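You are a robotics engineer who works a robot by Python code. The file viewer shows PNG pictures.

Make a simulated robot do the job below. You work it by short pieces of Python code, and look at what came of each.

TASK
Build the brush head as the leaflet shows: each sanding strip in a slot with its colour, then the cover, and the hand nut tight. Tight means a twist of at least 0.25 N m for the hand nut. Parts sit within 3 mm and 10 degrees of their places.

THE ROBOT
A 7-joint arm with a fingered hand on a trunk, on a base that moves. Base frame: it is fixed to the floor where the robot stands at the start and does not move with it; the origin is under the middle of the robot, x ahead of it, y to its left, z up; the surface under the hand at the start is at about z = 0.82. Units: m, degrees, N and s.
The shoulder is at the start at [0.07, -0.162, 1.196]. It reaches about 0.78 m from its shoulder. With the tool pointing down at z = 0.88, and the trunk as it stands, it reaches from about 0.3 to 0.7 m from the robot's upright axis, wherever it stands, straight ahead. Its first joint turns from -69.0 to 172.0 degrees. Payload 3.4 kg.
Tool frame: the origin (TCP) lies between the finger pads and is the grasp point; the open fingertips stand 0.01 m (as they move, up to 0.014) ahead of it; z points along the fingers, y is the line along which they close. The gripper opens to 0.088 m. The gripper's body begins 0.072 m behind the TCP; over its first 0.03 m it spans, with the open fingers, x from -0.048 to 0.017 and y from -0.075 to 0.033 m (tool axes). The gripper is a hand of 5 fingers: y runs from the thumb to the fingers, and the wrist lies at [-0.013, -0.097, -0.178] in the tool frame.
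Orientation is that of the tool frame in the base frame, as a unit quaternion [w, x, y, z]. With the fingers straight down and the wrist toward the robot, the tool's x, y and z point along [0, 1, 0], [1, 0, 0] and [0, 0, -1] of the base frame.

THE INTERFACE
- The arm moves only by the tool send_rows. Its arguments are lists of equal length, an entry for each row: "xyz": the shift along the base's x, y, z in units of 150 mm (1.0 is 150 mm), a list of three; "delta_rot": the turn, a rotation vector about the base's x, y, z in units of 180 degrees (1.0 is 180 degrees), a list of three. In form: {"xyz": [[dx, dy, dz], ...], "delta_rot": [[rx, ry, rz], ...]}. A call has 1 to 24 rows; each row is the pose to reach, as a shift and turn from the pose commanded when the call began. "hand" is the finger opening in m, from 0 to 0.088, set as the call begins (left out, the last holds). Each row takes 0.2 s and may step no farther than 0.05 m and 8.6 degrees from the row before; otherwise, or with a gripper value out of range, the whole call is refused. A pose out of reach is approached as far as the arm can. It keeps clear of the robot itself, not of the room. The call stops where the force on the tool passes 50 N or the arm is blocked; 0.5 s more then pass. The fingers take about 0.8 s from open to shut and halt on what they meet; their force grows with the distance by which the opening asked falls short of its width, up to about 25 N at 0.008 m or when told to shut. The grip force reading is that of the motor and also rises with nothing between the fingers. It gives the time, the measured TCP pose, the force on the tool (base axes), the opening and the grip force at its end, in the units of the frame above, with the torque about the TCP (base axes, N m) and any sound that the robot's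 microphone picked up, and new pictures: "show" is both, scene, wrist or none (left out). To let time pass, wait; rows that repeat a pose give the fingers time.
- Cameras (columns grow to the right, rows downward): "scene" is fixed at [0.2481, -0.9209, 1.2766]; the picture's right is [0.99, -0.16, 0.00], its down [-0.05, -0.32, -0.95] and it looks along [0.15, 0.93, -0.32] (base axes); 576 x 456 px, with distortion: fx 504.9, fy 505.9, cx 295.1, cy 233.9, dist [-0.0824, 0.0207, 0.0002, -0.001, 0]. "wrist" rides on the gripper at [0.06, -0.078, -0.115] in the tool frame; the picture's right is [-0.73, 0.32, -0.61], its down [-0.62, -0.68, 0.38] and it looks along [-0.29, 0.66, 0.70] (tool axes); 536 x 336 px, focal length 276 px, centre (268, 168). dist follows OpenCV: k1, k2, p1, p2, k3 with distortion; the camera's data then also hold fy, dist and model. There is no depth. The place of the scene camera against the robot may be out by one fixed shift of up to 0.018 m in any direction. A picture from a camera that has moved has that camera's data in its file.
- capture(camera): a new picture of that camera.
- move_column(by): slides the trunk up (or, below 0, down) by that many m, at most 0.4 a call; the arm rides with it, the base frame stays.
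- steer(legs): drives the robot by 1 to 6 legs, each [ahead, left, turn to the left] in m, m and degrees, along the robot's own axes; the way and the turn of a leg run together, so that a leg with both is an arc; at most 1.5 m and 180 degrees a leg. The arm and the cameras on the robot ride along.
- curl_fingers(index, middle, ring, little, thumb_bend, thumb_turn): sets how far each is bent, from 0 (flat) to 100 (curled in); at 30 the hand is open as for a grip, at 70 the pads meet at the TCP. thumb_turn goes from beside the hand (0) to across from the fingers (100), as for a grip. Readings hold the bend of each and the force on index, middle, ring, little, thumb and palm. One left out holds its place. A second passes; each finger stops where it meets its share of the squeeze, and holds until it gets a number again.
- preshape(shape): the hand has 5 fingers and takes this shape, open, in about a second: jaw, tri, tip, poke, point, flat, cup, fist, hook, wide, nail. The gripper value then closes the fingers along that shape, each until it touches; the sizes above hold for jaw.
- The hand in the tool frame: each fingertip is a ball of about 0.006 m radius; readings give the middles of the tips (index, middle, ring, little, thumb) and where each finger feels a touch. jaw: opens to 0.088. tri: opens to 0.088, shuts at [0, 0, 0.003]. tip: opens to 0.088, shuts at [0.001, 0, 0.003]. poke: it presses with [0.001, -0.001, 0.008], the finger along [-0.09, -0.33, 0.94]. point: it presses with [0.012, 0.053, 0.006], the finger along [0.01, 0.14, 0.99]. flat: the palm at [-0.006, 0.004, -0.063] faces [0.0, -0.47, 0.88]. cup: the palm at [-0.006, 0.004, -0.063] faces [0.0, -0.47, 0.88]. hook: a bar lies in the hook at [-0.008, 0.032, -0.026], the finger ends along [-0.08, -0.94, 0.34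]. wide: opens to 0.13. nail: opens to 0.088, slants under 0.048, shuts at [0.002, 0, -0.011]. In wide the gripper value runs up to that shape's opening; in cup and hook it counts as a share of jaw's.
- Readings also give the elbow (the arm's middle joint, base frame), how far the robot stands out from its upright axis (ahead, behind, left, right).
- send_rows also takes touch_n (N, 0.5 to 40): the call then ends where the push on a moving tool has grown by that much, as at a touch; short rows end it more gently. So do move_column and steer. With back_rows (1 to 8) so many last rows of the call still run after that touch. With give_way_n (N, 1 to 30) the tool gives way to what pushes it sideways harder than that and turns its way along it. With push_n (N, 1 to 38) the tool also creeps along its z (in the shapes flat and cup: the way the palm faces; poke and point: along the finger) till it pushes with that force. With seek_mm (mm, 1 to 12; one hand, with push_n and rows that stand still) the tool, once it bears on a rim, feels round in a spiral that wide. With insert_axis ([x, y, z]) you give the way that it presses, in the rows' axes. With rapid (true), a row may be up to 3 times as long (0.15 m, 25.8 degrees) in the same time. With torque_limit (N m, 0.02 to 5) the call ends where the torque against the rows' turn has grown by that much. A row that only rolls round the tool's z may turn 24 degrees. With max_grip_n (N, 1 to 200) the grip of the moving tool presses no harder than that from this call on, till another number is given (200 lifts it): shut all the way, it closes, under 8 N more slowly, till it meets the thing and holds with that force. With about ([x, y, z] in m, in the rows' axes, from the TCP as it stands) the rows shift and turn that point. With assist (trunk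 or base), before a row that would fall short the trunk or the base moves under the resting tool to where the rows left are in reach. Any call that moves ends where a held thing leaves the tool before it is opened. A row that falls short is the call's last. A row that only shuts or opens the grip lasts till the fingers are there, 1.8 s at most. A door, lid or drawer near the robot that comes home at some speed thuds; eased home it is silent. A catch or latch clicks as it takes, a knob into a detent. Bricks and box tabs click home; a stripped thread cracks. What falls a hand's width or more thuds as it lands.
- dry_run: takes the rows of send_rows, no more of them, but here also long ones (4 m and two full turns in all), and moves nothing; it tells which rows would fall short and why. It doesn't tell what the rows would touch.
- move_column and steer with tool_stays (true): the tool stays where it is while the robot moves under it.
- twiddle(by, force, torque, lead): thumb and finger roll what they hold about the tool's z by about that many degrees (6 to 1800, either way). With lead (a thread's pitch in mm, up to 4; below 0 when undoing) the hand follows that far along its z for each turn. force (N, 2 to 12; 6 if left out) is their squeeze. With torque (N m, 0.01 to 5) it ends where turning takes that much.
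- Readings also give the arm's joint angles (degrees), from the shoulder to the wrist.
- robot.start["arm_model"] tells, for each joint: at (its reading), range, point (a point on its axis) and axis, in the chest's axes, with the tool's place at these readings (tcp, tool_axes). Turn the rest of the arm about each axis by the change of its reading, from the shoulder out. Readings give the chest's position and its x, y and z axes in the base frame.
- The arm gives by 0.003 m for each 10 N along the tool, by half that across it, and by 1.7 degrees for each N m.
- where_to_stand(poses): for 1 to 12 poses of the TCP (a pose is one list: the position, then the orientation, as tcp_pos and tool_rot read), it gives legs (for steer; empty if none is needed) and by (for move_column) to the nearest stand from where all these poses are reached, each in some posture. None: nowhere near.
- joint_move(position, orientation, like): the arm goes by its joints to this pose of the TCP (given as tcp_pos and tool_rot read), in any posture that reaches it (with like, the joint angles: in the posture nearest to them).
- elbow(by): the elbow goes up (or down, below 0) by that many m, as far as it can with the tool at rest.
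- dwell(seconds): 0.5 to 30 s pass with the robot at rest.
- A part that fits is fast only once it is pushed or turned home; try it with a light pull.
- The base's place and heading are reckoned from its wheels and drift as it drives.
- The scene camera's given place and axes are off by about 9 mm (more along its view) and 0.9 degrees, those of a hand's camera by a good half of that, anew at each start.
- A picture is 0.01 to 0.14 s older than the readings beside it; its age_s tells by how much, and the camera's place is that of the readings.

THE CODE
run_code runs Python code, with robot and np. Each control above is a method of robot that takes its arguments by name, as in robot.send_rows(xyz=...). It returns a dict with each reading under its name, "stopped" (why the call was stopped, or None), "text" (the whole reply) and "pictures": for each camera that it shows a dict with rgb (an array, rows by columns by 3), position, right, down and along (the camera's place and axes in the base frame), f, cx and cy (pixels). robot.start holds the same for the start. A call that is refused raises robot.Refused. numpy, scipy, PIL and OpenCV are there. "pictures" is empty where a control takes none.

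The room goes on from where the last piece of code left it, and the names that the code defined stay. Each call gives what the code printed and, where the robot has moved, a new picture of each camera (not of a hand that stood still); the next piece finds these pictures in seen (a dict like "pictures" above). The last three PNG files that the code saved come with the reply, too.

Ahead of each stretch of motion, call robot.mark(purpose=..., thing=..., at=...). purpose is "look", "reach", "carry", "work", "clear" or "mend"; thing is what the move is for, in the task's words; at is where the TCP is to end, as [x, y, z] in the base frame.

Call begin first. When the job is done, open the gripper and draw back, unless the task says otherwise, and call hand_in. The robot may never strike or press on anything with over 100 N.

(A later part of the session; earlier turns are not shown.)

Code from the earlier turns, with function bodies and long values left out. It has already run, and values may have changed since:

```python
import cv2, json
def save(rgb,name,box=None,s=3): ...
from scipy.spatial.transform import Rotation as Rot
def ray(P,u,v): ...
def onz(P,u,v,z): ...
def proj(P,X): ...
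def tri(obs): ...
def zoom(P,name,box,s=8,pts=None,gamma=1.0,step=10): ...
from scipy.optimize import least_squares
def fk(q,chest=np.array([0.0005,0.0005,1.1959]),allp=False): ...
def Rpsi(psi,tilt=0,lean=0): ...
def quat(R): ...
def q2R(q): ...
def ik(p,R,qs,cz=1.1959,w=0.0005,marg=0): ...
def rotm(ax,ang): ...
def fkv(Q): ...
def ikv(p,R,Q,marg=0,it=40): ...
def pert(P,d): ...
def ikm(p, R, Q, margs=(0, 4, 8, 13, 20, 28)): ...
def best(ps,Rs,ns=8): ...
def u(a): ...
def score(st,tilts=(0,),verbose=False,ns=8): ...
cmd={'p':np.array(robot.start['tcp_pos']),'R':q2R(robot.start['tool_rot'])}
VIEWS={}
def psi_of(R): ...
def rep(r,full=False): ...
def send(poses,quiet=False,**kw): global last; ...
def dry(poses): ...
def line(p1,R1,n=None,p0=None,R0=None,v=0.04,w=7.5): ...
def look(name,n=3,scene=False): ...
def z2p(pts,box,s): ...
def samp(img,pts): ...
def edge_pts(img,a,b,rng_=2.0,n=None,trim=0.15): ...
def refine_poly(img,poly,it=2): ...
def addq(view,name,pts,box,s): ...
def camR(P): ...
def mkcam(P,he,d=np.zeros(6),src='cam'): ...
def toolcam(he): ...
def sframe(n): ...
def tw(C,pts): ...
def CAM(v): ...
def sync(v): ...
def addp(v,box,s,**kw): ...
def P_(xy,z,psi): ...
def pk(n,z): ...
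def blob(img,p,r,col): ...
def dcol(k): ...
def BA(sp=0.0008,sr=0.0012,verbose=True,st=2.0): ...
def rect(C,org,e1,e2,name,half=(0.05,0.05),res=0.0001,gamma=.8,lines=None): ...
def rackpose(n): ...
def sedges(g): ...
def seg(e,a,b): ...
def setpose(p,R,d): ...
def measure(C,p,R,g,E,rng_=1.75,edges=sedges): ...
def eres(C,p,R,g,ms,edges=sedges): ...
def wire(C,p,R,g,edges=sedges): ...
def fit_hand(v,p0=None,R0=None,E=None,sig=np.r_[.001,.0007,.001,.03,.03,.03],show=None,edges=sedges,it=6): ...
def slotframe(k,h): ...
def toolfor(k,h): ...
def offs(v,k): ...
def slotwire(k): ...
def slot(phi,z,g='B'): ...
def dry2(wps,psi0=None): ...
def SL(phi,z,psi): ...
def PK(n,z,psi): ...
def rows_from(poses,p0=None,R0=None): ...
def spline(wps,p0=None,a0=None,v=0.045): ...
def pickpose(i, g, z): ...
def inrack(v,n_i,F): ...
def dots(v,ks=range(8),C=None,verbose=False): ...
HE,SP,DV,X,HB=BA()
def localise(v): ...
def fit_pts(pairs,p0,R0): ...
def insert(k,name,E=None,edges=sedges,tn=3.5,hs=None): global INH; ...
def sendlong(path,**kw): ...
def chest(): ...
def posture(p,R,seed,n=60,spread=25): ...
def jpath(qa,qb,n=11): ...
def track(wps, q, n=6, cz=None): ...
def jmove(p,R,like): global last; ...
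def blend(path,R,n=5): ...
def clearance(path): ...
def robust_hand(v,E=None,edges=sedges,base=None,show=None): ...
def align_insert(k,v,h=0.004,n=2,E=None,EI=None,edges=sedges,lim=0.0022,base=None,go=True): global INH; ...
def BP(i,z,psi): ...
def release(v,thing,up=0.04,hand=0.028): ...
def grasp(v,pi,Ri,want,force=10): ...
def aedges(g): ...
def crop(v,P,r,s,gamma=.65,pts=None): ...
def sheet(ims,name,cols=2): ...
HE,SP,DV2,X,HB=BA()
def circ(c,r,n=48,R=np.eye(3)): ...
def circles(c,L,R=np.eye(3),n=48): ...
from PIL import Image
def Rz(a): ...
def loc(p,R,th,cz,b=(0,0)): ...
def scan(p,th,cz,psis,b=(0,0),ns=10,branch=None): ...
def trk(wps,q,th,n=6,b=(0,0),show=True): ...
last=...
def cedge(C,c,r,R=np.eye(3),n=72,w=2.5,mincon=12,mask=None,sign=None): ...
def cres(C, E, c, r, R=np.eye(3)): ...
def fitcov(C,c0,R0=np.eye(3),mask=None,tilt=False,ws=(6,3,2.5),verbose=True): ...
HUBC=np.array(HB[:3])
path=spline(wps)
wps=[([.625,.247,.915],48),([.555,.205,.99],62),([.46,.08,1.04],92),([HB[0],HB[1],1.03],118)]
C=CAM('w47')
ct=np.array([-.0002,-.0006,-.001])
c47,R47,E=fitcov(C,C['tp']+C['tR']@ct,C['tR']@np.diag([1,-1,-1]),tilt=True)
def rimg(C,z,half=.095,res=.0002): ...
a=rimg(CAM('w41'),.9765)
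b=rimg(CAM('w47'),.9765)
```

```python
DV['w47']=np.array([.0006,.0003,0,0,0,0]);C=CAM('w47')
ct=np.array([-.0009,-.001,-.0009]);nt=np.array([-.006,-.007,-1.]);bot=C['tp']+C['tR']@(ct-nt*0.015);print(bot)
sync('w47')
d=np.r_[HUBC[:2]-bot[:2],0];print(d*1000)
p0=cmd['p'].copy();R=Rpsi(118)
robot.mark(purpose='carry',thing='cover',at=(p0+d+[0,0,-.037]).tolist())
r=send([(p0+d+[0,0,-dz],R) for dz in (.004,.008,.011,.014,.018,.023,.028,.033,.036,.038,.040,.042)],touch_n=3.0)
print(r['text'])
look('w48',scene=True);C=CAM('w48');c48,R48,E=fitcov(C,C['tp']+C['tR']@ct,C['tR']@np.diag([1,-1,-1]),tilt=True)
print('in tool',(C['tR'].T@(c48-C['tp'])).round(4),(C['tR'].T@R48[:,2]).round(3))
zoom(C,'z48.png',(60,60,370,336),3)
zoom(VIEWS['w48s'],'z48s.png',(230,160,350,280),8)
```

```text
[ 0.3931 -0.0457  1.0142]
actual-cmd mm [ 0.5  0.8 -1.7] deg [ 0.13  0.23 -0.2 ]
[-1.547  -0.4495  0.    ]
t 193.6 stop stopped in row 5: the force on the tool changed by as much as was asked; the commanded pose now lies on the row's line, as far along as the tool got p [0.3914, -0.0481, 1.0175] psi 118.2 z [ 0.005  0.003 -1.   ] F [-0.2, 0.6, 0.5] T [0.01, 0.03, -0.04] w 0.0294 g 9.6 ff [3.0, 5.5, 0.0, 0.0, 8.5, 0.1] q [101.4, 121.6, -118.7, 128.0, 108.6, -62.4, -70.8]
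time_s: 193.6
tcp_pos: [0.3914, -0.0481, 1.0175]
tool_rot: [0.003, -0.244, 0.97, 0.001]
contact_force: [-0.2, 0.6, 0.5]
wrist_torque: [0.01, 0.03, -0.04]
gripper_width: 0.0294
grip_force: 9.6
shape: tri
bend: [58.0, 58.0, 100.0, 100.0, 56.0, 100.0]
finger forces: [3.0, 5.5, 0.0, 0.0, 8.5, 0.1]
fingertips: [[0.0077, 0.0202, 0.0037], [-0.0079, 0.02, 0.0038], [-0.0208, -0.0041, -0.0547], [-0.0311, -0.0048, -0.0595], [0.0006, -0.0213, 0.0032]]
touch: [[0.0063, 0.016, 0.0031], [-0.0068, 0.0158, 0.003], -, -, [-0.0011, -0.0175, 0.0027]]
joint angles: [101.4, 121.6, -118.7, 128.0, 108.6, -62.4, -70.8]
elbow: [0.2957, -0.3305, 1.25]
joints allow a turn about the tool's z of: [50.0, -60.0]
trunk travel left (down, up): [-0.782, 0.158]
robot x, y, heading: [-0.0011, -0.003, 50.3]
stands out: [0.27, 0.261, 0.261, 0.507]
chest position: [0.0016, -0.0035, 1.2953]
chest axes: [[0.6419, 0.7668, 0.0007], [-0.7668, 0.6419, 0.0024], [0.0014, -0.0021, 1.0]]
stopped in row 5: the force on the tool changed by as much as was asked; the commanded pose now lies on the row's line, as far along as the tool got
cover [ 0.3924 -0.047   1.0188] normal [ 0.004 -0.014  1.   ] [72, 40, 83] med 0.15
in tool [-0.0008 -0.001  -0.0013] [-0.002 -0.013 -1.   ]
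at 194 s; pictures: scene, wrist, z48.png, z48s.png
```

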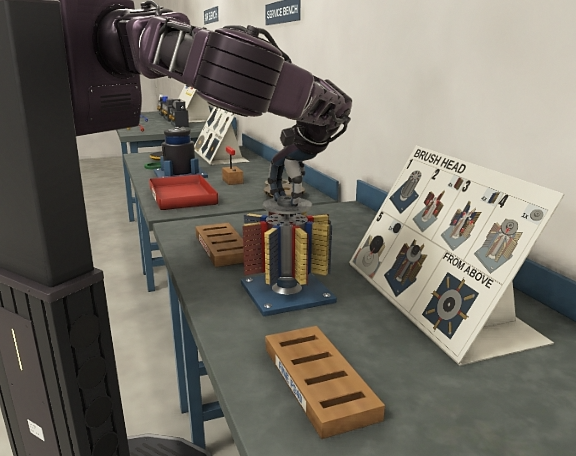

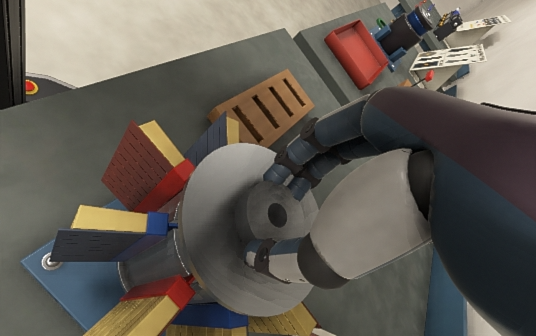

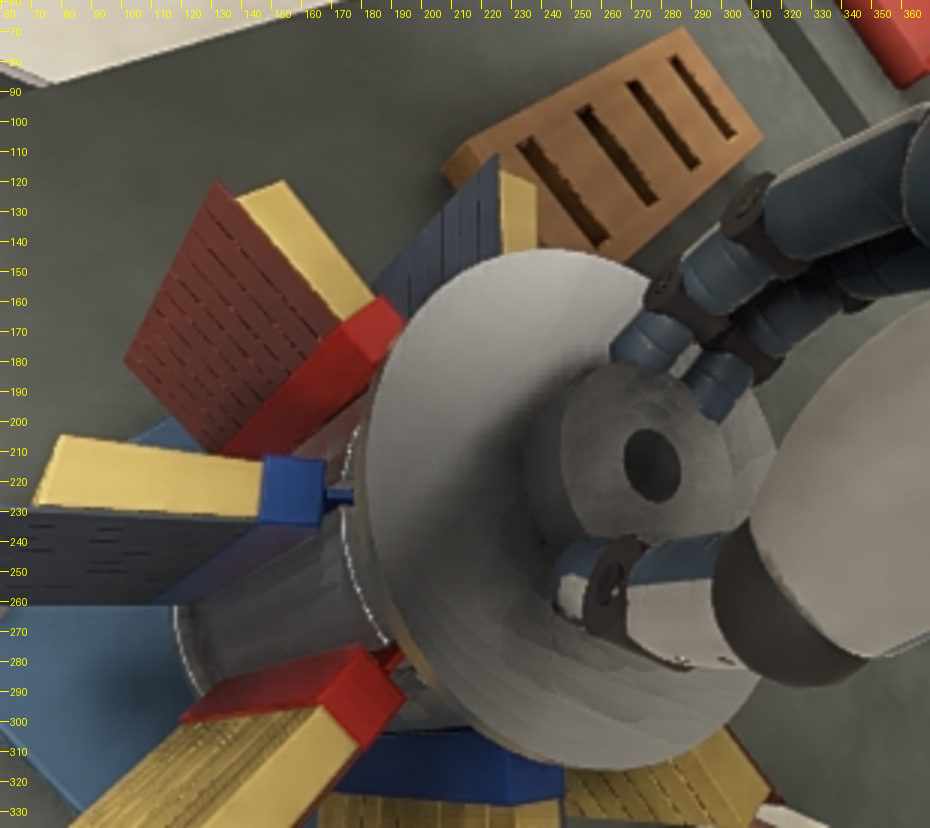

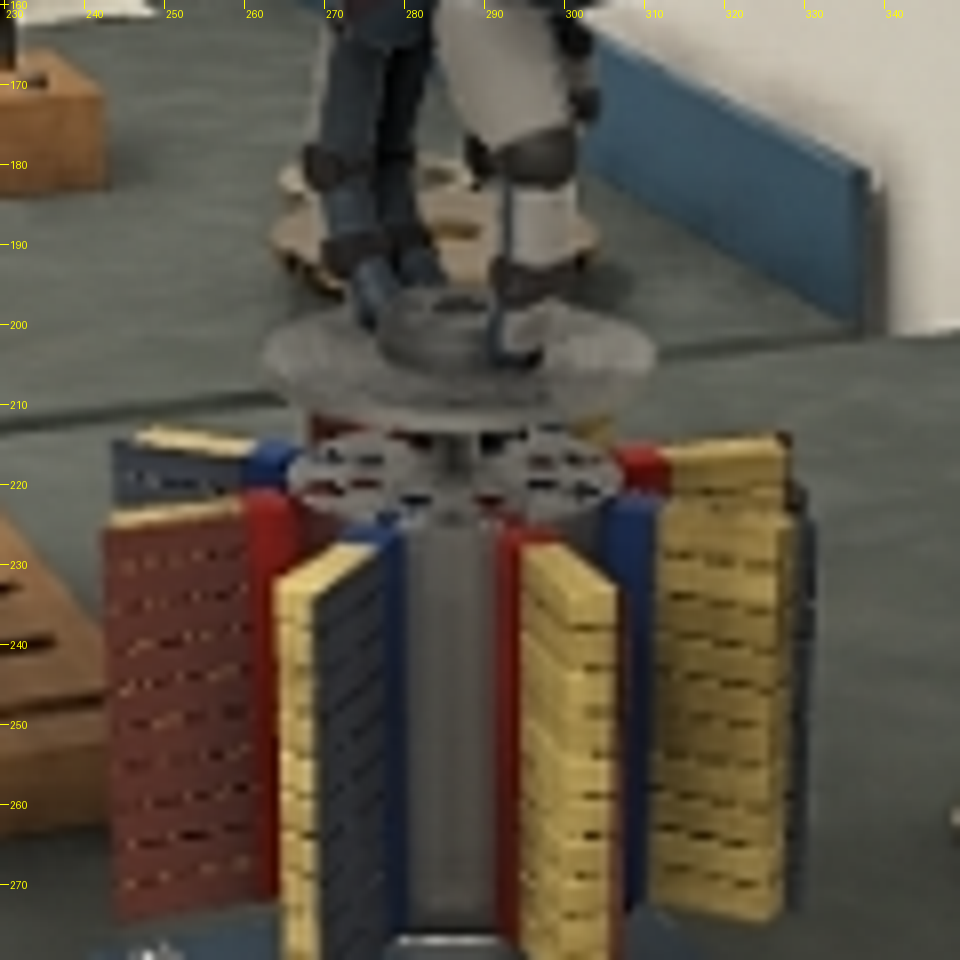

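```python
def r2w(px,z=.976,half=.095,res=.0002,z0=.9765,C=None):
    P=np.array([HB[0]+px[0]*res-half,HB[1]+half-px[1]*res,z0]);return onz(C,*proj(C,P)[0],z)
C41=CAM('w41')
SEG=[((70,544),(205,520)),((72,595),(214,568)),((63,548),(69,592)),((209,522),(218,565)),((210,509),(260,496)),
     ((340,646),(314,686)),((319,693),(356,715)),((318,694),(240,803)),((355,718),(304,795)),
     ((519,739),(562,729)),((552,680),(564,726)),((498,692),(508,738)),
     ((140,233),(200,272)),((115,274),(195,324)),((136,234),(116,270)),
     ((684,570),(712,596)),((712,603),(692,636))]
E3=[]
for a,b in SEG:
    A=r2w(a,C=C41);B=r2w(b,C=C41)
    for it in range(2):
        pa,pb=proj(C41,np.array([A,B]));e,con=edge_pts(C41['rgb'],pa,pb,2.0,trim=.12)
        W=np.array([onz(C41,*q,.976) for q in e]);m=W.mean(0);t=np.linalg.svd(W-m)[2][0];A=m+t*((A-m)@t);B=m+t*((B-m)@t)
    E3.append((A,B));print(a,b,'con',con.mean().round(),'rms mm',(np.std(np.cross(W-m,t)[:,2])*1000).round(2))
def regist(v,occl,use=None,show=None):
    d=DV.get(v,np.zeros(6)).copy()
    for w in (3,2,1.75):
        C=mkcam(VIEWS[v],HE,d);obs=[]
        for i,(A,B) in enumerate(E3):
            if use is not None and i not in use: continue
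            pa,pb=proj(C,np.array([A,B]));e,con=edge_pts(C['rgb'],pa,pb,w,trim=.15)
            ok=(con>25)&~occl(e)&(e[:,1]<331)&(e[:,0]>4)
            if ok.sum()>=3: obs.append((i,e[ok]))
        def f(d):
            C=mkcam(VIEWS[v],HE,d);o=[]
            for i,e in obs:
                pa,pb=proj(C,np.array(E3[i]));t=(pb-pa)/np.linalg.norm(pb-pa);o.append(((e-pa)@[-t[1],t[0]])/(0.15*np.sqrt(len(e))))
            return np.r_[np.concatenate(o),d/np.r_[[.001]*3,[.0015]*3]]
        s=least_squares(f,d,x_scale=1e-3,loss='soft_l1');d=s.x
    C=mkcam(VIEWS[v],HE,d);res=[]
    for i,e in obs:
        pa,pb=proj(C,np.array(E3[i]));t=(pb-pa)/np.linalg.norm(pb-pa);res.append((i,round(float(((e-pa)@[-t[1],t[0]]).mean()),2)))
    print(v,'d',d.round(4),res);DV[v]=d
    if show: zoom(C,show,(50,90,260,336),4,pts=np.r_[np.vstack([e for i,e in obs]),proj(C,circ(HUBC,.04))])
def covmask(v,ct,nt):
    T=toolcam(HE);poly=cv2.convexHull(proj(T,np.r_[circ(ct+[0,0,.011],.048),circ(ct+[0,0,.015],.048)]).astype(np.float32))
    return lambda e:np.array([cv2.pointPolygonTest(poly,(float(a),float(b)),False)>=0 for a,b in e])
for v in ('w47','w48'):
    regist(v,covmask(v,ct,nt),use=range(15),show='z'+v+'.png');C=CAM(v)
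    c,Rc,E=fitcov(C,C['tp']+C['tR']@ct,C['tR']@np.diag([1,-1,-1]),tilt=True)
    print('hole bottom - stud mm',((c-Rc[:,2]*.015-HUBC)*1000).round(2))
```

```text
(70, 544) (205, 520) con 212.0 rms mm 0.07
(72, 595) (214, 568) con 197.0 rms mm 0.06
(63, 548) (69, 592) con 261.0 rms mm 0.1
(209, 522) (218, 565) con 110.0 rms mm 0.15
(210, 509) (260, 496) con 113.0 rms mm 0.06
(340, 646) (314, 686) con 76.0 rms mm 0.05
(319, 693) (356, 715) con 161.0 rms mm 0.02
(318, 694) (240, 803) con 170.0 rms mm 0.02
(355, 718) (304, 795) con 220.0 rms mm 0.03
(519, 739) (562, 729) con 158.0 rms mm 0.01
(552, 680) (564, 726) con 170.0 rms mm 0.02
(498, 692) (508, 738) con 194.0 rms mm 0.02
(140, 233) (200, 272) con 173.0 rms mm 0.1
(115, 274) (195, 324) con 151.0 rms mm 0.24
(136, 234) (116, 270) con 118.0 rms mm 0.46
(684, 570) (712, 596) con 111.0 rms mm 0.01
(712, 603) (692, 636) con 177.0 rms mm 0.01
w47 d [ 0.0007 -0.0006  0.0003  0.0071  0.0029 -0.0023] [(0, 0.08), (1, 0.23), (2, -0.03), (3, -0.37), (4, -0.16), (5, 0.43), (6, -0.07), (7, 0.18), (8, -0.01), (9, 0.14), (10, -0.35), (11, 0.11), (12, 0.23), (13, 0.15), (14, 0.09)]
cover [ 0.3933 -0.0467  1.0294] normal [ 0.016 -0.013  1.   ] [72, 32, 88] med 0.16
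hole bottom - stud mm [ 1.55 -0.4  37.4 ]
w48 d [ 0.0001 -0.0021  0.0002  0.0083  0.0026 -0.0016] [(0, 0.06), (1, 0.21), (2, -0.05), (3, -0.39), (4, -0.16), (5, 0.39), (6, -0.05), (7, 0.17), (8, 0.01), (9, 0.15), (10, -0.29), (11, 0.07), (12, 0.3), (13, 0.09), (14, 0.11)]
cover [ 0.3925 -0.0492  1.0189] normal [ 0.007 -0.022  1.   ] [72, 40, 83] med 0.15
hole bottom - stud mm [ 0.84 -2.71 26.89]
at 194 s; pictures: zw47.png, zw48.png
```

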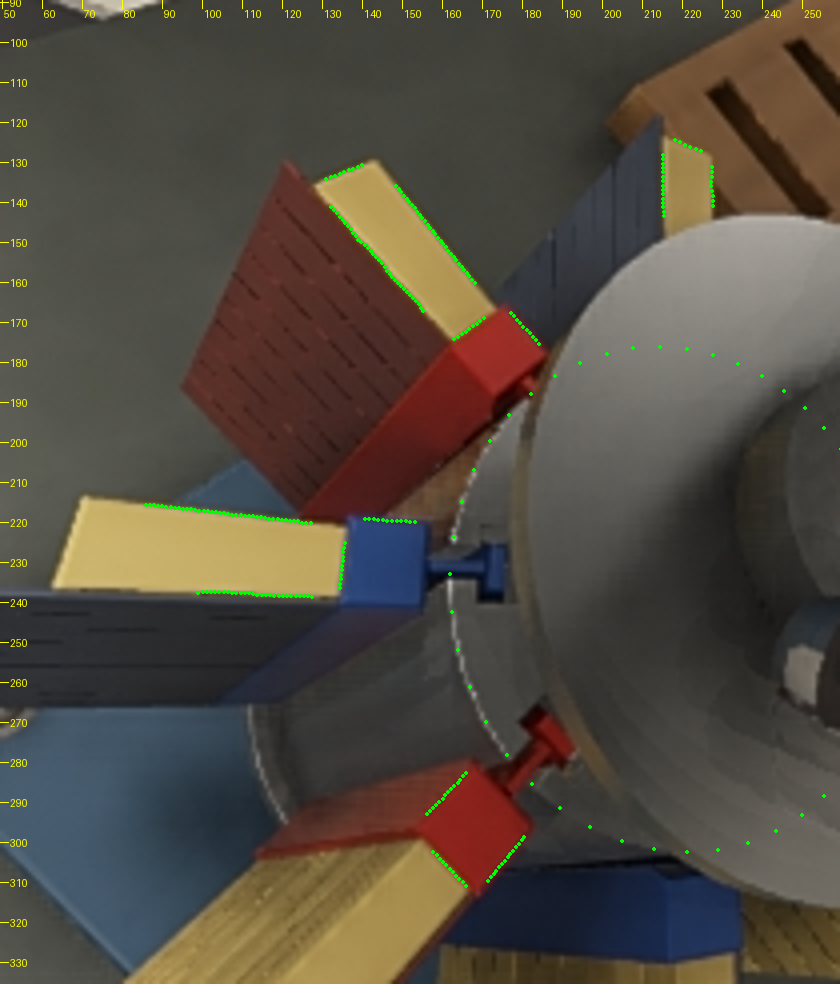

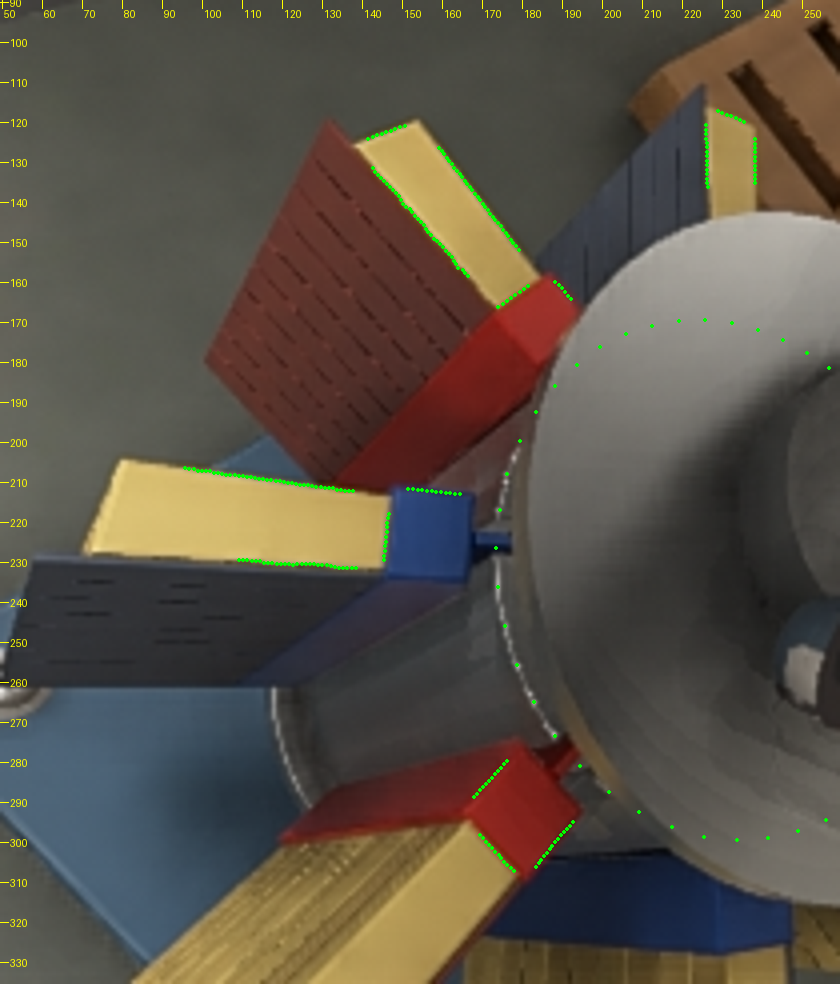

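```python
sync('w48')
p0=cmd['p'].copy();d=np.array([-.0008,.0021,.0015])
robot.mark(purpose='carry',thing='cover',at=[HB[0],HB[1],0.991])
r=send([(p0+d,cmd['R'])])
def covcheck(v):
    look(v,scene=True);DV[v]=np.r_[0,0,0,DV['w48'][3:]]*0
    regist(v,covmask(v,ct,nt),use=range(15));C=CAM(v)
    c,Rc,E=fitcov(C,C['tp']+C['tR']@ct,C['tR']@np.diag([1,-1,-1]),tilt=True)
    o=c-Rc[:,2]*.015-HUBC;print('hole bottom - stud mm',(o*1000).round(2),'in tool',(C['tR'].T@(c-C['tp'])).round(4),(C['tR'].T@Rc[:,2]).round(3));return o
o=covcheck('w49')
```

```text
actual-cmd mm [-0.1 -0.6  0.1] deg [ 0.48  0.26 -0.13]
t 194.2 stop None p [0.3894, -0.0437, 1.0179] psi 118.2 z [ 0.004  0.001 -1.   ] F [-0.6, 0.3, -1.0] T [-0.01, 0.03, 0.02] w 0.0294 g 9.7 ff [3.4, 5.3, 0.1, 0.0, 8.5, 0.0] q [101.3, 121.3, -118.7, 128.6, 108.3, -62.0, -69.9]
w49 d [ 0.     -0.0017 -0.0014  0.0057  0.0022 -0.0027] [(0, 0.08), (1, 0.2), (2, -0.04), (3, -0.38), (4, -0.16), (5, 0.4), (6, -0.07), (7, 0.17), (8, 0.0), (9, 0.17), (10, -0.32), (11, 0.08), (12, 0.31), (13, 0.08), (14, 0.13)]
cover [ 0.3906 -0.0462  1.0194] normal [ 0.019 -0.012  1.   ] [72, 34, 86] med 0.16
hole bottom - stud mm [-1.25  0.08 27.39] in tool [-0.0009 -0.0008 -0.001 ] [-0.017 -0.01  -1.   ]
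at 194 s; pictures: scene, wrist
```

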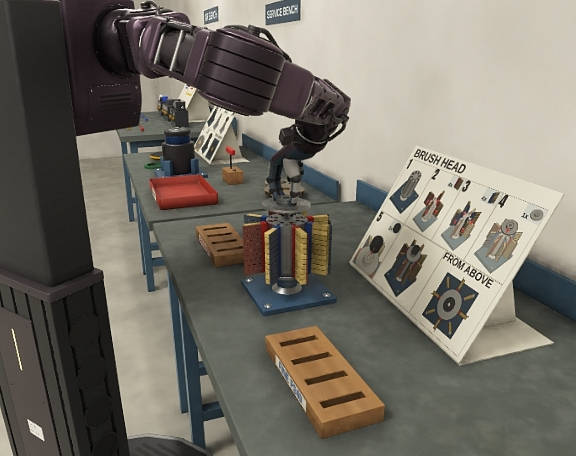

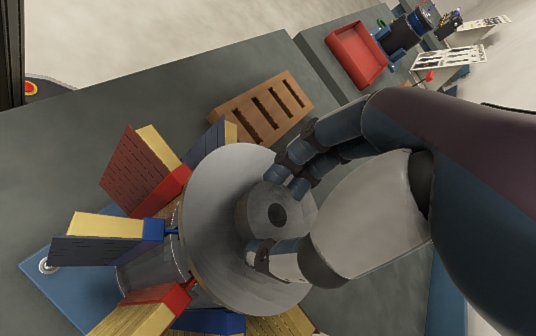

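```python
sync('w49')
p0=cmd['p'].copy();d=np.array([.0006,.0004,0])
robot.mark(purpose='carry',thing='cover',at=[HB[0],HB[1],0.991])
r=send([(p0+d+[0,0,-dz],cmd['R']) for dz in (.0015,.003,.005,.008,.012,.016,.020,.024,.027,.029,.031)],touch_n=5.0)
o=covcheck('w50')
zoom(VIEWS['w50'],'z50.png',(60,60,370,336),3)
zoom(VIEWS['w50s'],'z50s.png',(230,160,350,280),8)
```

```text
actual-cmd mm [-1.1  0.7 -0.7] deg [-0.07 -0.02  0.03]
t 197.2 stop stopped in row 11: the force on the tool changed by as much as was asked; the commanded pose now lies on the row's line, as far along as the tool got p [0.3894, -0.0442, 0.9924] psi 118.2 z [ 0.005  0.003 -1.   ] F [1.2, -2.0, 0.6] T [0.03, 0.0, 0.01] w 0.0303 g 10.5 ff [2.8, 4.9, 0.0, 0.1, 9.4, 0.1] q [101.1, 119.4, -124.9, 126.4, 106.7, -56.7, -72.7]
w50 d [ 0.0003 -0.0005 -0.0003  0.0066  0.0066 -0.0013] [(0, 0.07), (1, 0.19), (2, -0.06), (3, -0.42), (4, -0.17), (5, 0.48), (6, -0.04), (7, 0.09), (8, 0.02), (9, 0.16), (10, -0.27), (11, 0.11), (12, 0.24), (13, 0.18), (14, 0.18)]
cover [ 0.3911 -0.0457  0.9927] normal [ 0.006 -0.004  1.   ] [15, 24, 87] med 0.16
hole bottom - stud mm [-0.54  0.52  0.72] in tool [-0.0011 -0.0015 -0.0016] [-0.005  0.005 -1.   ]
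at 197 s; pictures: scene, wrist, z50.png, z50s.png
```

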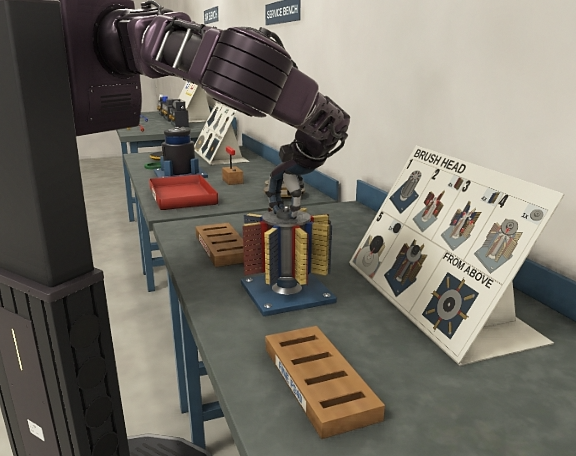

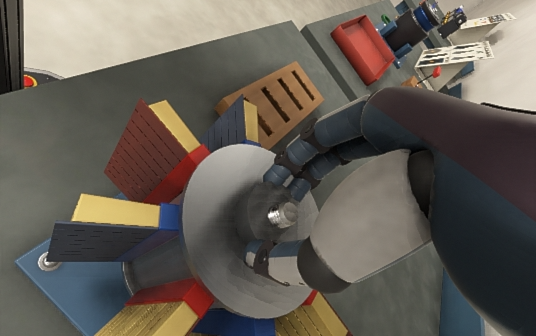

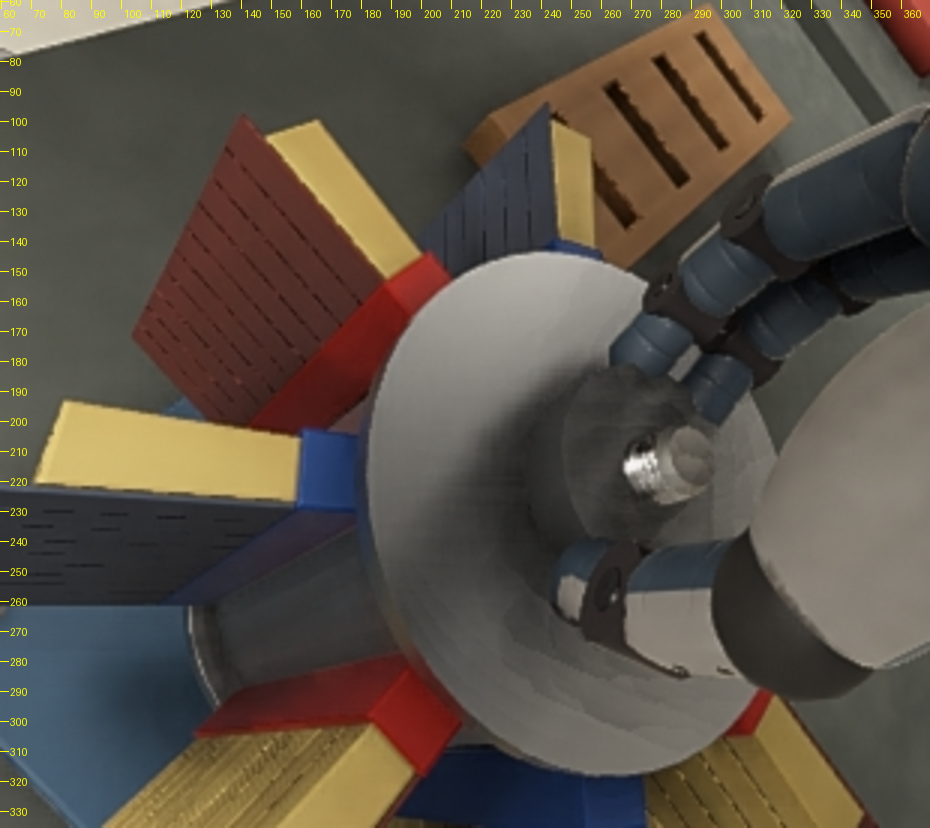

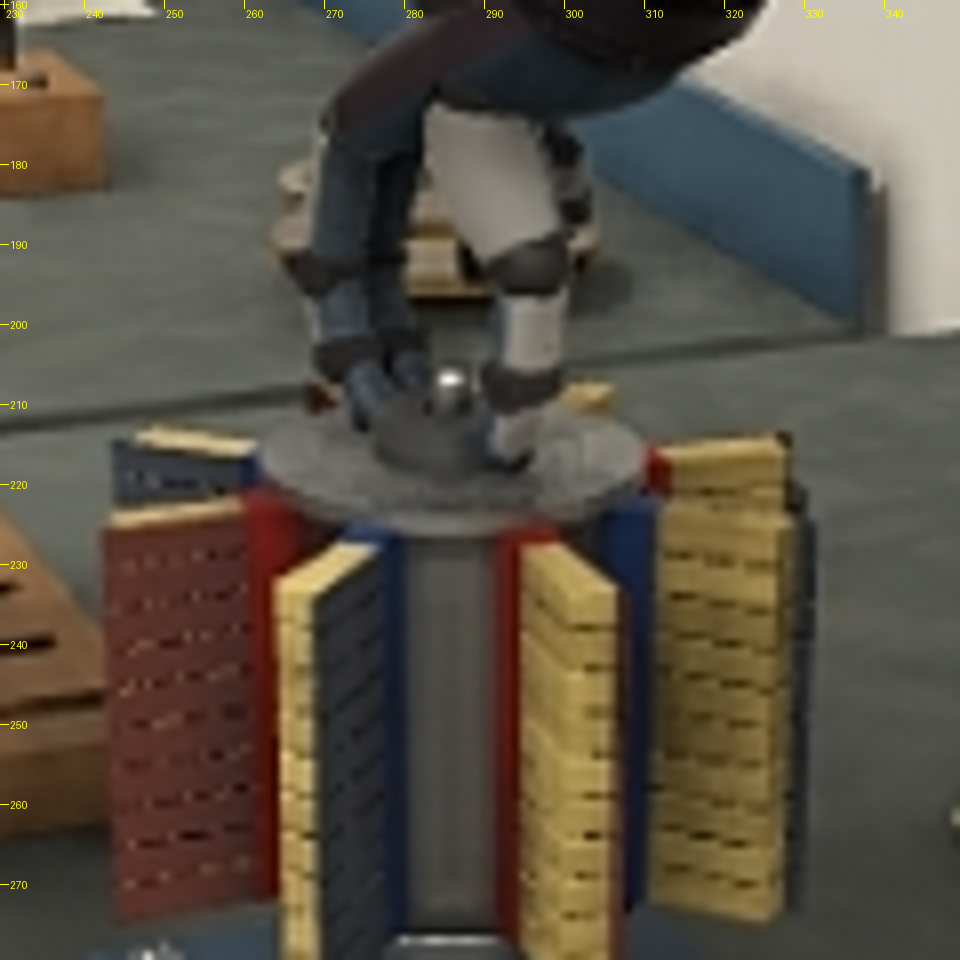

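```python
sync('w50');p0=cmd['p'].copy();R0=cmd['R']
nut=np.array([.5440,.3320,.8405])
wps=[([.402,-.022,1.035],116),([.455,.12,1.02],102),([.53,.30,.925],84),([nut[0],nut[1],.872],80)]
start=p0+[0,0,.030]
path=[(p0,R0),(p0+[0,0,.010],R0),(start,Rpsi(118))]+spline(wps,p0=start,a0=118)
print(len(path));dry(path)
trk([(start,118,1.295,50)]+[(p,a,1.295,50) for p,a in wps]+[([nut[0],nut[1],.836],80,1.295,50),([.46,.12,1.03],120,1.295,50),([HB[0],HB[1],1.03],165,1.295,50),([HB[0],HB[1],1.01],85,1.295,50)],last['joint angles'],50)
for p,Rr in path: print(p.round(3),round(psi_of(Rr)))
```

```text
actual-cmd mm [ 0.1 -0.6 -1.3] deg [ 0.43  0.53 -0.05]
15
every row is in reach
fingertips at the last pose, as now bent (base frame): [[0.541, 0.353, 0.869], [0.557, 0.351, 0.869], [0.565, 0.326, 0.927], [0.575, 0.324, 0.931], [0.541, 0.311, 0.87]]
[ 0.402 -0.022  1.035] 116 1.295 margin 10.0 [ 102.  117. -116.  128.  109.  -61.  -64.] elbow [ 0.32 -0.32  1.26] wrist [ 0.46 -0.1   1.21]
[0.455 0.12  1.02 ] 102 1.295 margin 10.0 [ 102.   86. -124.  119.   98.  -37.  -30.] elbow [ 0.43 -0.21  1.29] wrist [0.49 0.03 1.2 ]
[0.53  0.3   0.925] 84 1.295 margin 10.0 [  84.   45. -122.   77.  100.  -17.   -7.] elbow [ 0.47 -0.    1.26] wrist [0.53 0.2  1.1 ]
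[0.544 0.332 0.872] 80 1.295 margin 10.0 [  72.   36. -113.   57.  109.  -18.  -19.] elbow [0.45 0.04 1.2 ] wrist [0.54 0.23 1.05]
[0.544 0.332 0.836] 80 1.295 margin 10.0 [  63.   32. -104.   47.  114.  -19.  -31.] elbow [0.43 0.05 1.17] wrist [0.54 0.23 1.01]
[0.46 0.12 1.03] 120 1.295 margin 10.0 [  87.   83. -104.  111.  115.  -49.  -57.] elbow [ 0.44 -0.2   1.28] wrist [0.52 0.04 1.21]
[ 0.392 -0.046  1.03 ] 165 1.295 margin 10.0 [  48.  103.  -75.  121.  123.  -71. -110.] elbow [ 0.39 -0.27  1.33] wrist [ 0.49 -0.06  1.21]
[ 0.392 -0.046  1.01 ] 85 1.295 margin 6.0 [ 36. 120. -91. 136. 132.  -5. -71.] elbow [ 0.34 -0.29  1.4 ] wrist [ 0.4  -0.14  1.19]
[ 0.389 -0.045  0.991] 118
[ 0.389 -0.045  1.001] 118
[ 0.389 -0.045  1.021] 118
[ 0.402 -0.021  1.035] 116
[0.418 0.017 1.033] 112
[0.432 0.055 1.03 ] 109
[0.445 0.094 1.024] 105
[0.46  0.131 1.018] 101
[0.474 0.168 1.007] 97
[0.489 0.203 0.992] 94
[0.503 0.237 0.974] 91
[0.517 0.269 0.952] 87
[0.529 0.299 0.926] 84
[0.539 0.321 0.894] 81
[0.544 0.332 0.872] 80
at 197 s; pictures: scene, wrist
```

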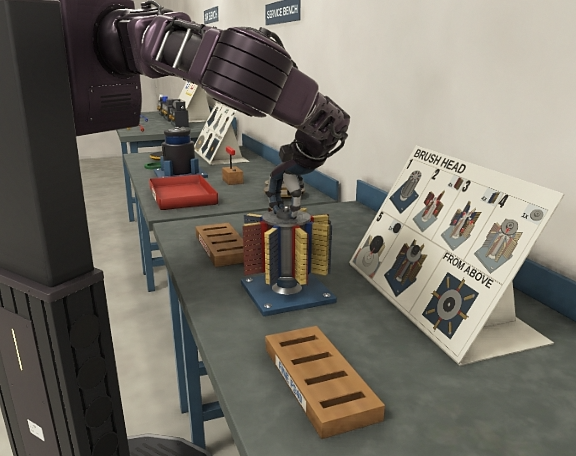

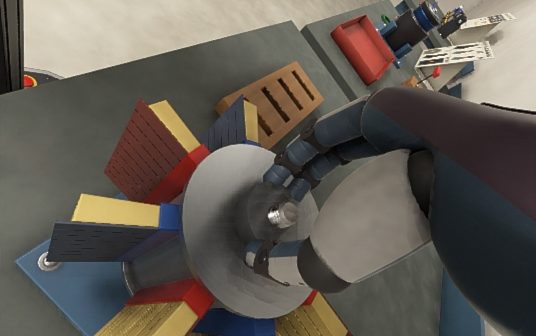

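```python
robot.mark(purpose='clear',thing='cover',at=(p0+[0,0,.032]).tolist())
start=p0+[0,0,.032]
r=send([(p0,R0),(p0+[0,0,.003],R0),(p0+[0,0,.016],R0),(start,Rpsi(118))],hand=0.064)
look('w51',scene=True)
C=CAM('w51');regist('w51',lambda e:np.zeros(len(e),bool),use=[0,1,2,3,6,7,8,9,12,13,14]);C=CAM('w51')
c51,R51,E=fitcov(C,HUBC+[0,0,.0157],tilt=True)
ok=(not r['stopped']) and abs(c51[2]-.9927)<.002 and r['gripper_width']>.055
if ok:
    robot.mark(purpose='reach',thing='hand nut',at=[nut[0],nut[1],.837])
    r=send(spline(wps))
    look('w52')
    C=CAM('w52');zoom(C,'z52.png',(150,130,330,310),5,gamma=.7,pts=proj(C,circles(nut,[(.006,0),(.022,0),(.022,-.015)])))
C=CAM('w51');zoom(C,'z51.png',(120,130,330,336),4,pts=proj(C,np.r_[circles(c51,[(.019,0),(.046,-.011)],R51),circ(HUBC+[0,0,.026],.00475,24)]))
```

```text
t 199.2 stop None p [0.3907, -0.0435, 1.0238] psi 118.2 z [ 0.002 -0.01  -1.   ] F [0.1, 0.5, -0.1] T [0.0, 0.01, -0.01] w 0.0631 g 0.0 ff [0.0, 0.0, 0.1, 0.0, 0.0, 0.0] q [99.7, 120.3, -116.8, 128.9, 108.8, -61.9, -68.9]
w51 d [-0.0001 -0.0014 -0.      0.003  -0.0003 -0.0022] [(0, -0.09), (1, 0.06), (2, 0.22), (3, -0.35), (6, -0.26), (7, 0.18), (8, -0.06), (9, 0.13), (12, 0.23), (13, 0.18), (14, 0.06)]
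cover [ 0.3912 -0.0459  0.9939] normal [-0.002 -0.     1.   ] [29, 51, 102] med 0.13
t 202.7 stop None p [0.5474, 0.3337, 0.8741] psi 80.0 z [-0.005 -0.008 -1.   ] F [-0.1, 0.5, -0.1] T [-0.05, -0.03, -0.02] w 0.0631 g 0.0 ff [0.0, 0.0, 0.0, 0.0, 0.0, 0.1] q [71.2, 35.1, -110.8, 55.8, 109.0, -19.6, -19.7]
at 203 s; pictures: scene, wrist, z52.png, z51.png
```

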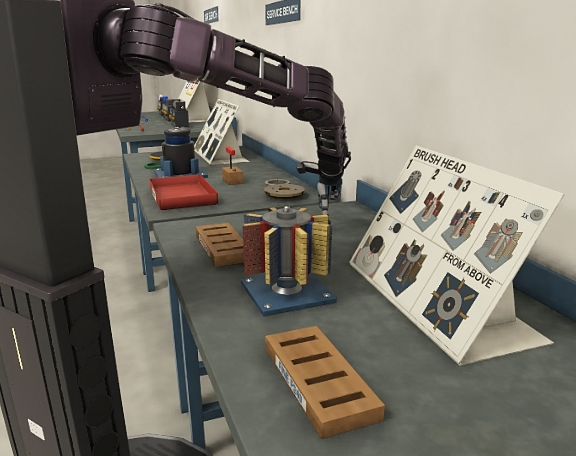

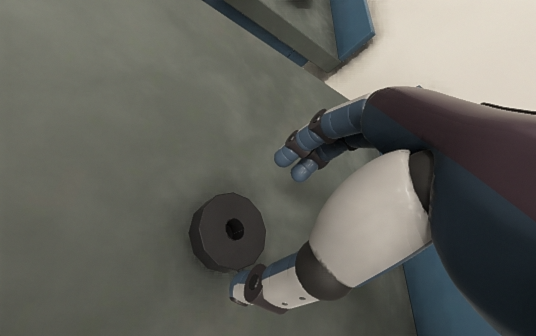

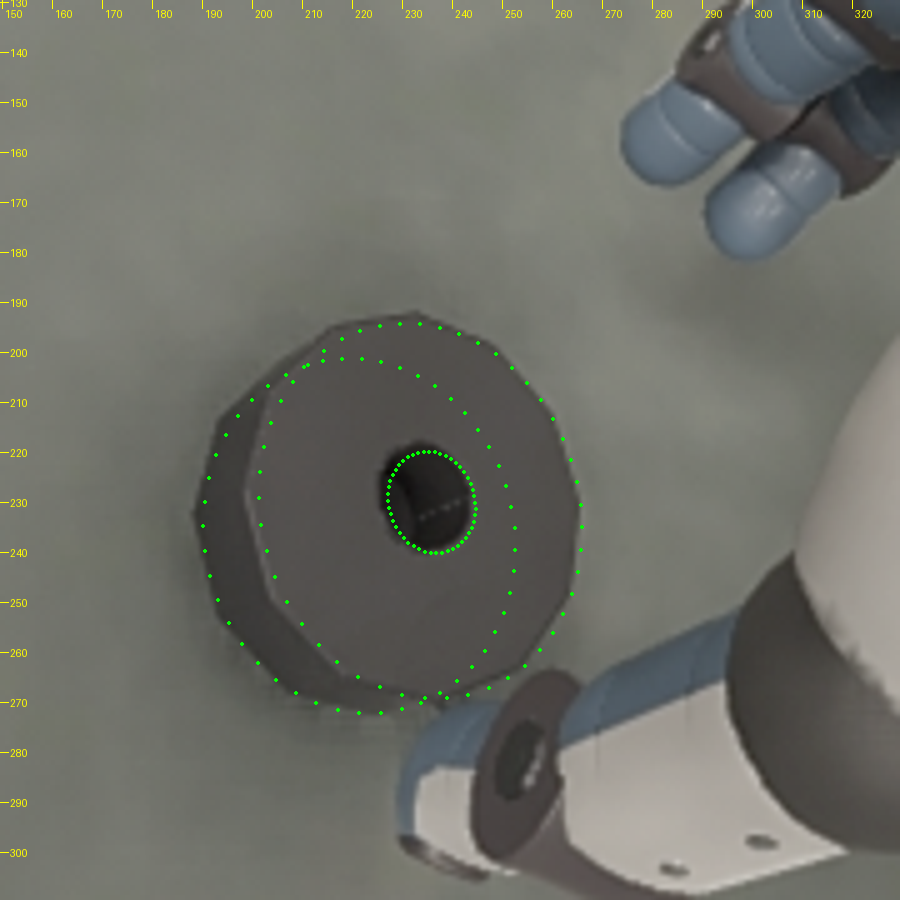

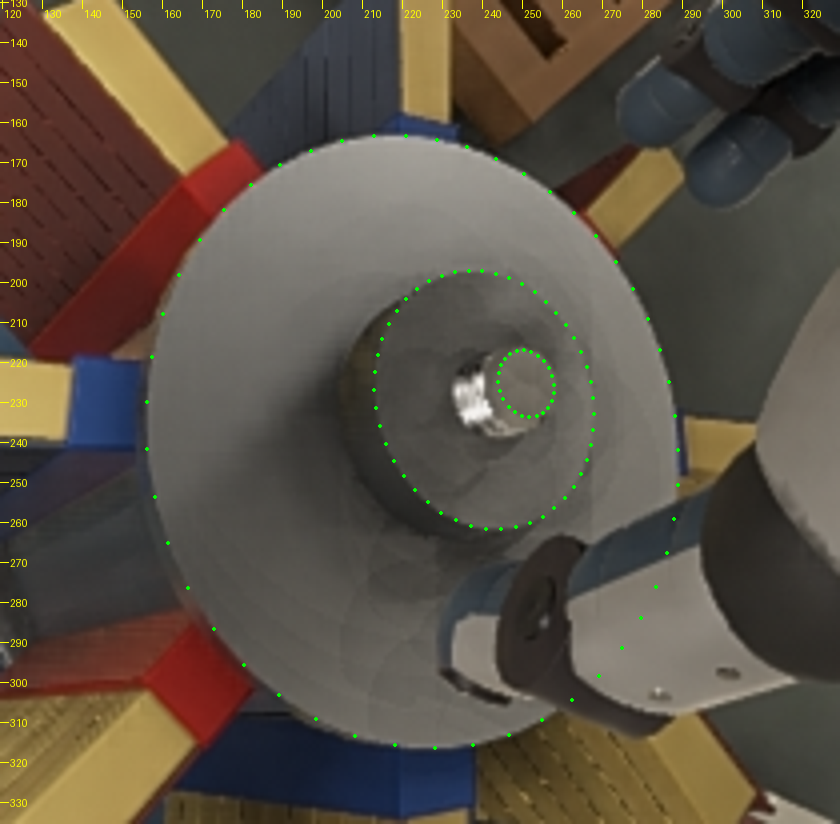

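```python
def gon(c,Rc,yaw,R=np.eye(3),n=12): a=np.radians(yaw+np.arange(n)*360/n);return np.array(c)+np.c_[Rc*np.cos(a),Rc*np.sin(a),np.zeros(n)]@R.T
C=CAM('w52')
for px in [(232.7,191.7),(216,195),(198.5,227.5),(203.5,249),(248.5,198.7),(260.5,213),(265.7,231.5),(263.7,249.5),(253.5,263.5),(234.5,229)]:
    P=onz(C,*px,.841);print(px,P.round(4),end=' ');d=P-onz(C,234.3,229,.841);print(round(np.hypot(*d[:2])*1000,1),round(np.degrees(np.arctan2(d[1],d[0]))%30,1))
zoom(C,'z52.png',(180,180,280,280),9,gamma=.55)
```

```text
(232.7, 191.7) [0.5343 0.3534 0.841 ] 23.2 20.7
(216, 195) [0.5248 0.346  0.841 ] 22.7 21.3
(198.5, 227.5) [0.5217 0.3236 0.841 ] 22.4 21.5
(203.5, 249) [0.5284 0.3141 0.841 ] 22.6 21.5
(248.5, 198.7) [0.5462 0.3545 0.841 ] 23.1 20.8
(260.5, 213) [0.5573 0.3495 0.841 ] 23.1 20.1
(265.7, 231.5) [0.5642 0.3395 0.841 ] 23.1 19.6
(263.7, 249.5) [0.5656 0.3281 0.841 ] 23.3 21.0
(253.5, 263.5) [0.5607 0.3177 0.841 ] 22.9 22.3
(234.5, 229) [0.5426 0.3318 0.841 ] 0.1 23.6
at 203 s; pictures: z52.png
```

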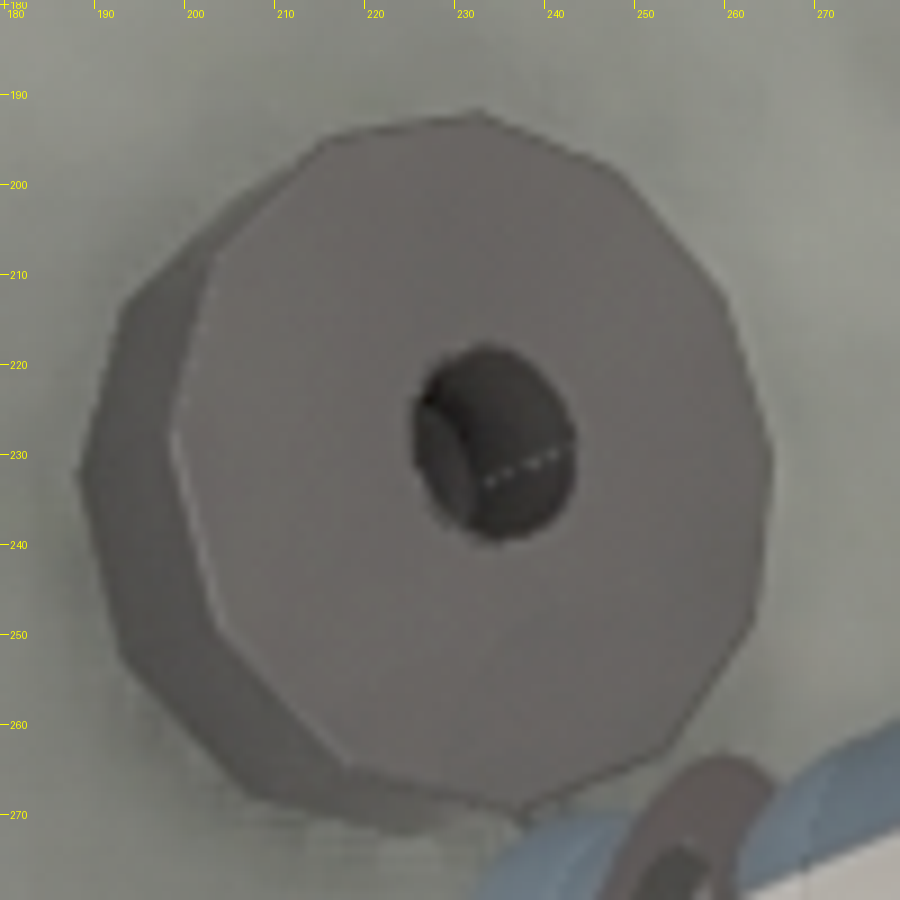

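```python
NT=dict(Rc=.0228,rh=.0064,h=.015)
def fitnut(C,c0,yaw0,R0=np.eye(3),tilt=False,ws=(4,2.5,2),mask=None,free=False,show=None,box=(200,150,340,290)):
    c=np.array(c0,float);R=R0;yaw=yaw0;Rc=NT['Rc'];rh=NT['rh']
    for w in ws:
        Eh=cedge(C,c,rh,R,w=min(w,4),mask=mask,sign=1,mincon=8);G=proj(C,gon(c,Rc,yaw,R));Gb=proj(C,gon(c-R[:,2]*NT['h'],Rc,yaw,R));G3=gon(c,Rc,yaw,R);obs=[]
        for i in range(12):
            j=(i+1)%12;m=(G3[i]+G3[j])/2;vis=(m-c)@(np.array(C['position'])-m)>0
            for low in ((0,1) if vis else (0,)):
                A=Gb if low else G
                e,con=edge_pts(C['rgb'],A[i],A[j],w,trim=.2);ok=con>7
                if mask is not None: ok&=mask(e)
                if ok.sum()>=3: obs.append((i,low,e[ok]))
        def un(y): return c+y[:3],(Rot.from_rotvec(R@np.r_[y[3:5],0]).as_matrix()@R if tilt else R),yaw+y[5]*100,Rc+(y[6] if free else 0),rh+(y[7] if free else 0)
        def f(y):
            cc,RR,yw,r1,r2=un(y);G=[proj(C,gon(cc-RR[:,2]*NT['h']*l,r1,yw,RR)) for l in (0,1)];o=[cres(C,Eh,cc,r2,RR)] if len(Eh) else []
            for i,low,e in obs:
                a,b=G[low][i],G[low][(i+1)%12];t=(b-a)/np.linalg.norm(b-a);o.append((e-a)@[-t[1],t[0]])
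            return np.r_[np.concatenate(o),y[3:5]*.1,y[6:]*10,(y[2]*1e4 if free else 0)]
        s=least_squares(f,np.zeros(8),loss='cauchy',f_scale=.35,x_scale=[1e-3]*3+[.02]*3+[1e-3]*2);c,R,yaw,Rc,rh=un(s.x)
    print('nut',c.round(4),'n',R[:,2].round(3),'yaw',round(yaw,1),'R',round(Rc,4),round(rh,4),len(Eh),len(obs),'med',np.median(np.abs(s.fun)).round(2),'in tool',(C['tR'].T@(c-C['tp'])).round(4),(C['tR'].T@R[:,2]).round(3))
    if free: NT['Rc']=Rc;NT['rh']=rh
    if show: zoom(C,show,box,7,gamma=.6,pts=np.r_[proj(C,gon(c,Rc,yaw,R)),proj(C,gon(c-R[:,2]*NT['h'],Rc,yaw,R)),proj(C,circ(c,rh,24,R))])
    return c,R,yaw
n52,_,y52=fitnut(CAM('w52'),[.5428,.3319,.841],21,free=True)
sync('w52');p0=cmd['p'].copy();tgt=np.r_[n52[:2],.8368];R=Rpsi(60+y52)
robot.mark(purpose='reach',thing='hand nut',at=tgt.tolist())
r=send([(np.r_[tgt[:2],.856],R),(np.r_[tgt[:2],.843],R),(tgt,R)])
look('w53');n53,_,y53=fitnut(CAM('w53'),n52,y52,show='z53.png')
```

```text
nut [0.5428 0.332  0.841 ] n [0. 0. 1.] yaw 21.0 R 0.0229 0.0063 72 17 med 0.24 in tool [ 0.0033 -0.0034  0.0325] [ 0.004 -0.008 -1.   ]
actual-cmd mm [2.7 3.  1.5] deg [-0.43  0.28  0.12]
t 203.8 stop None p [0.5421, 0.3315, 0.8362] psi 80.8 z [-0.002 -0.004 -1.   ] F [-0.3, -0.5, 0.1] T [0.03, 0.01, 0.02] w 0.0631 g 0.1 ff [0.1, 0.0, 0.0, 0.0, 0.0, 0.0] q [63.2, 32.1, -102.8, 48.0, 112.2, -20.1, -30.5]
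nut [0.5457 0.3328 0.8376] n [0. 0. 1.] yaw 22.2 R 0.0229 0.0063 71 17 med 0.43 in tool [-0.0026  0.0026 -0.0027] [ 0.001 -0.005 -1.   ]
at 204 s; pictures: scene, wrist, z53.png
```

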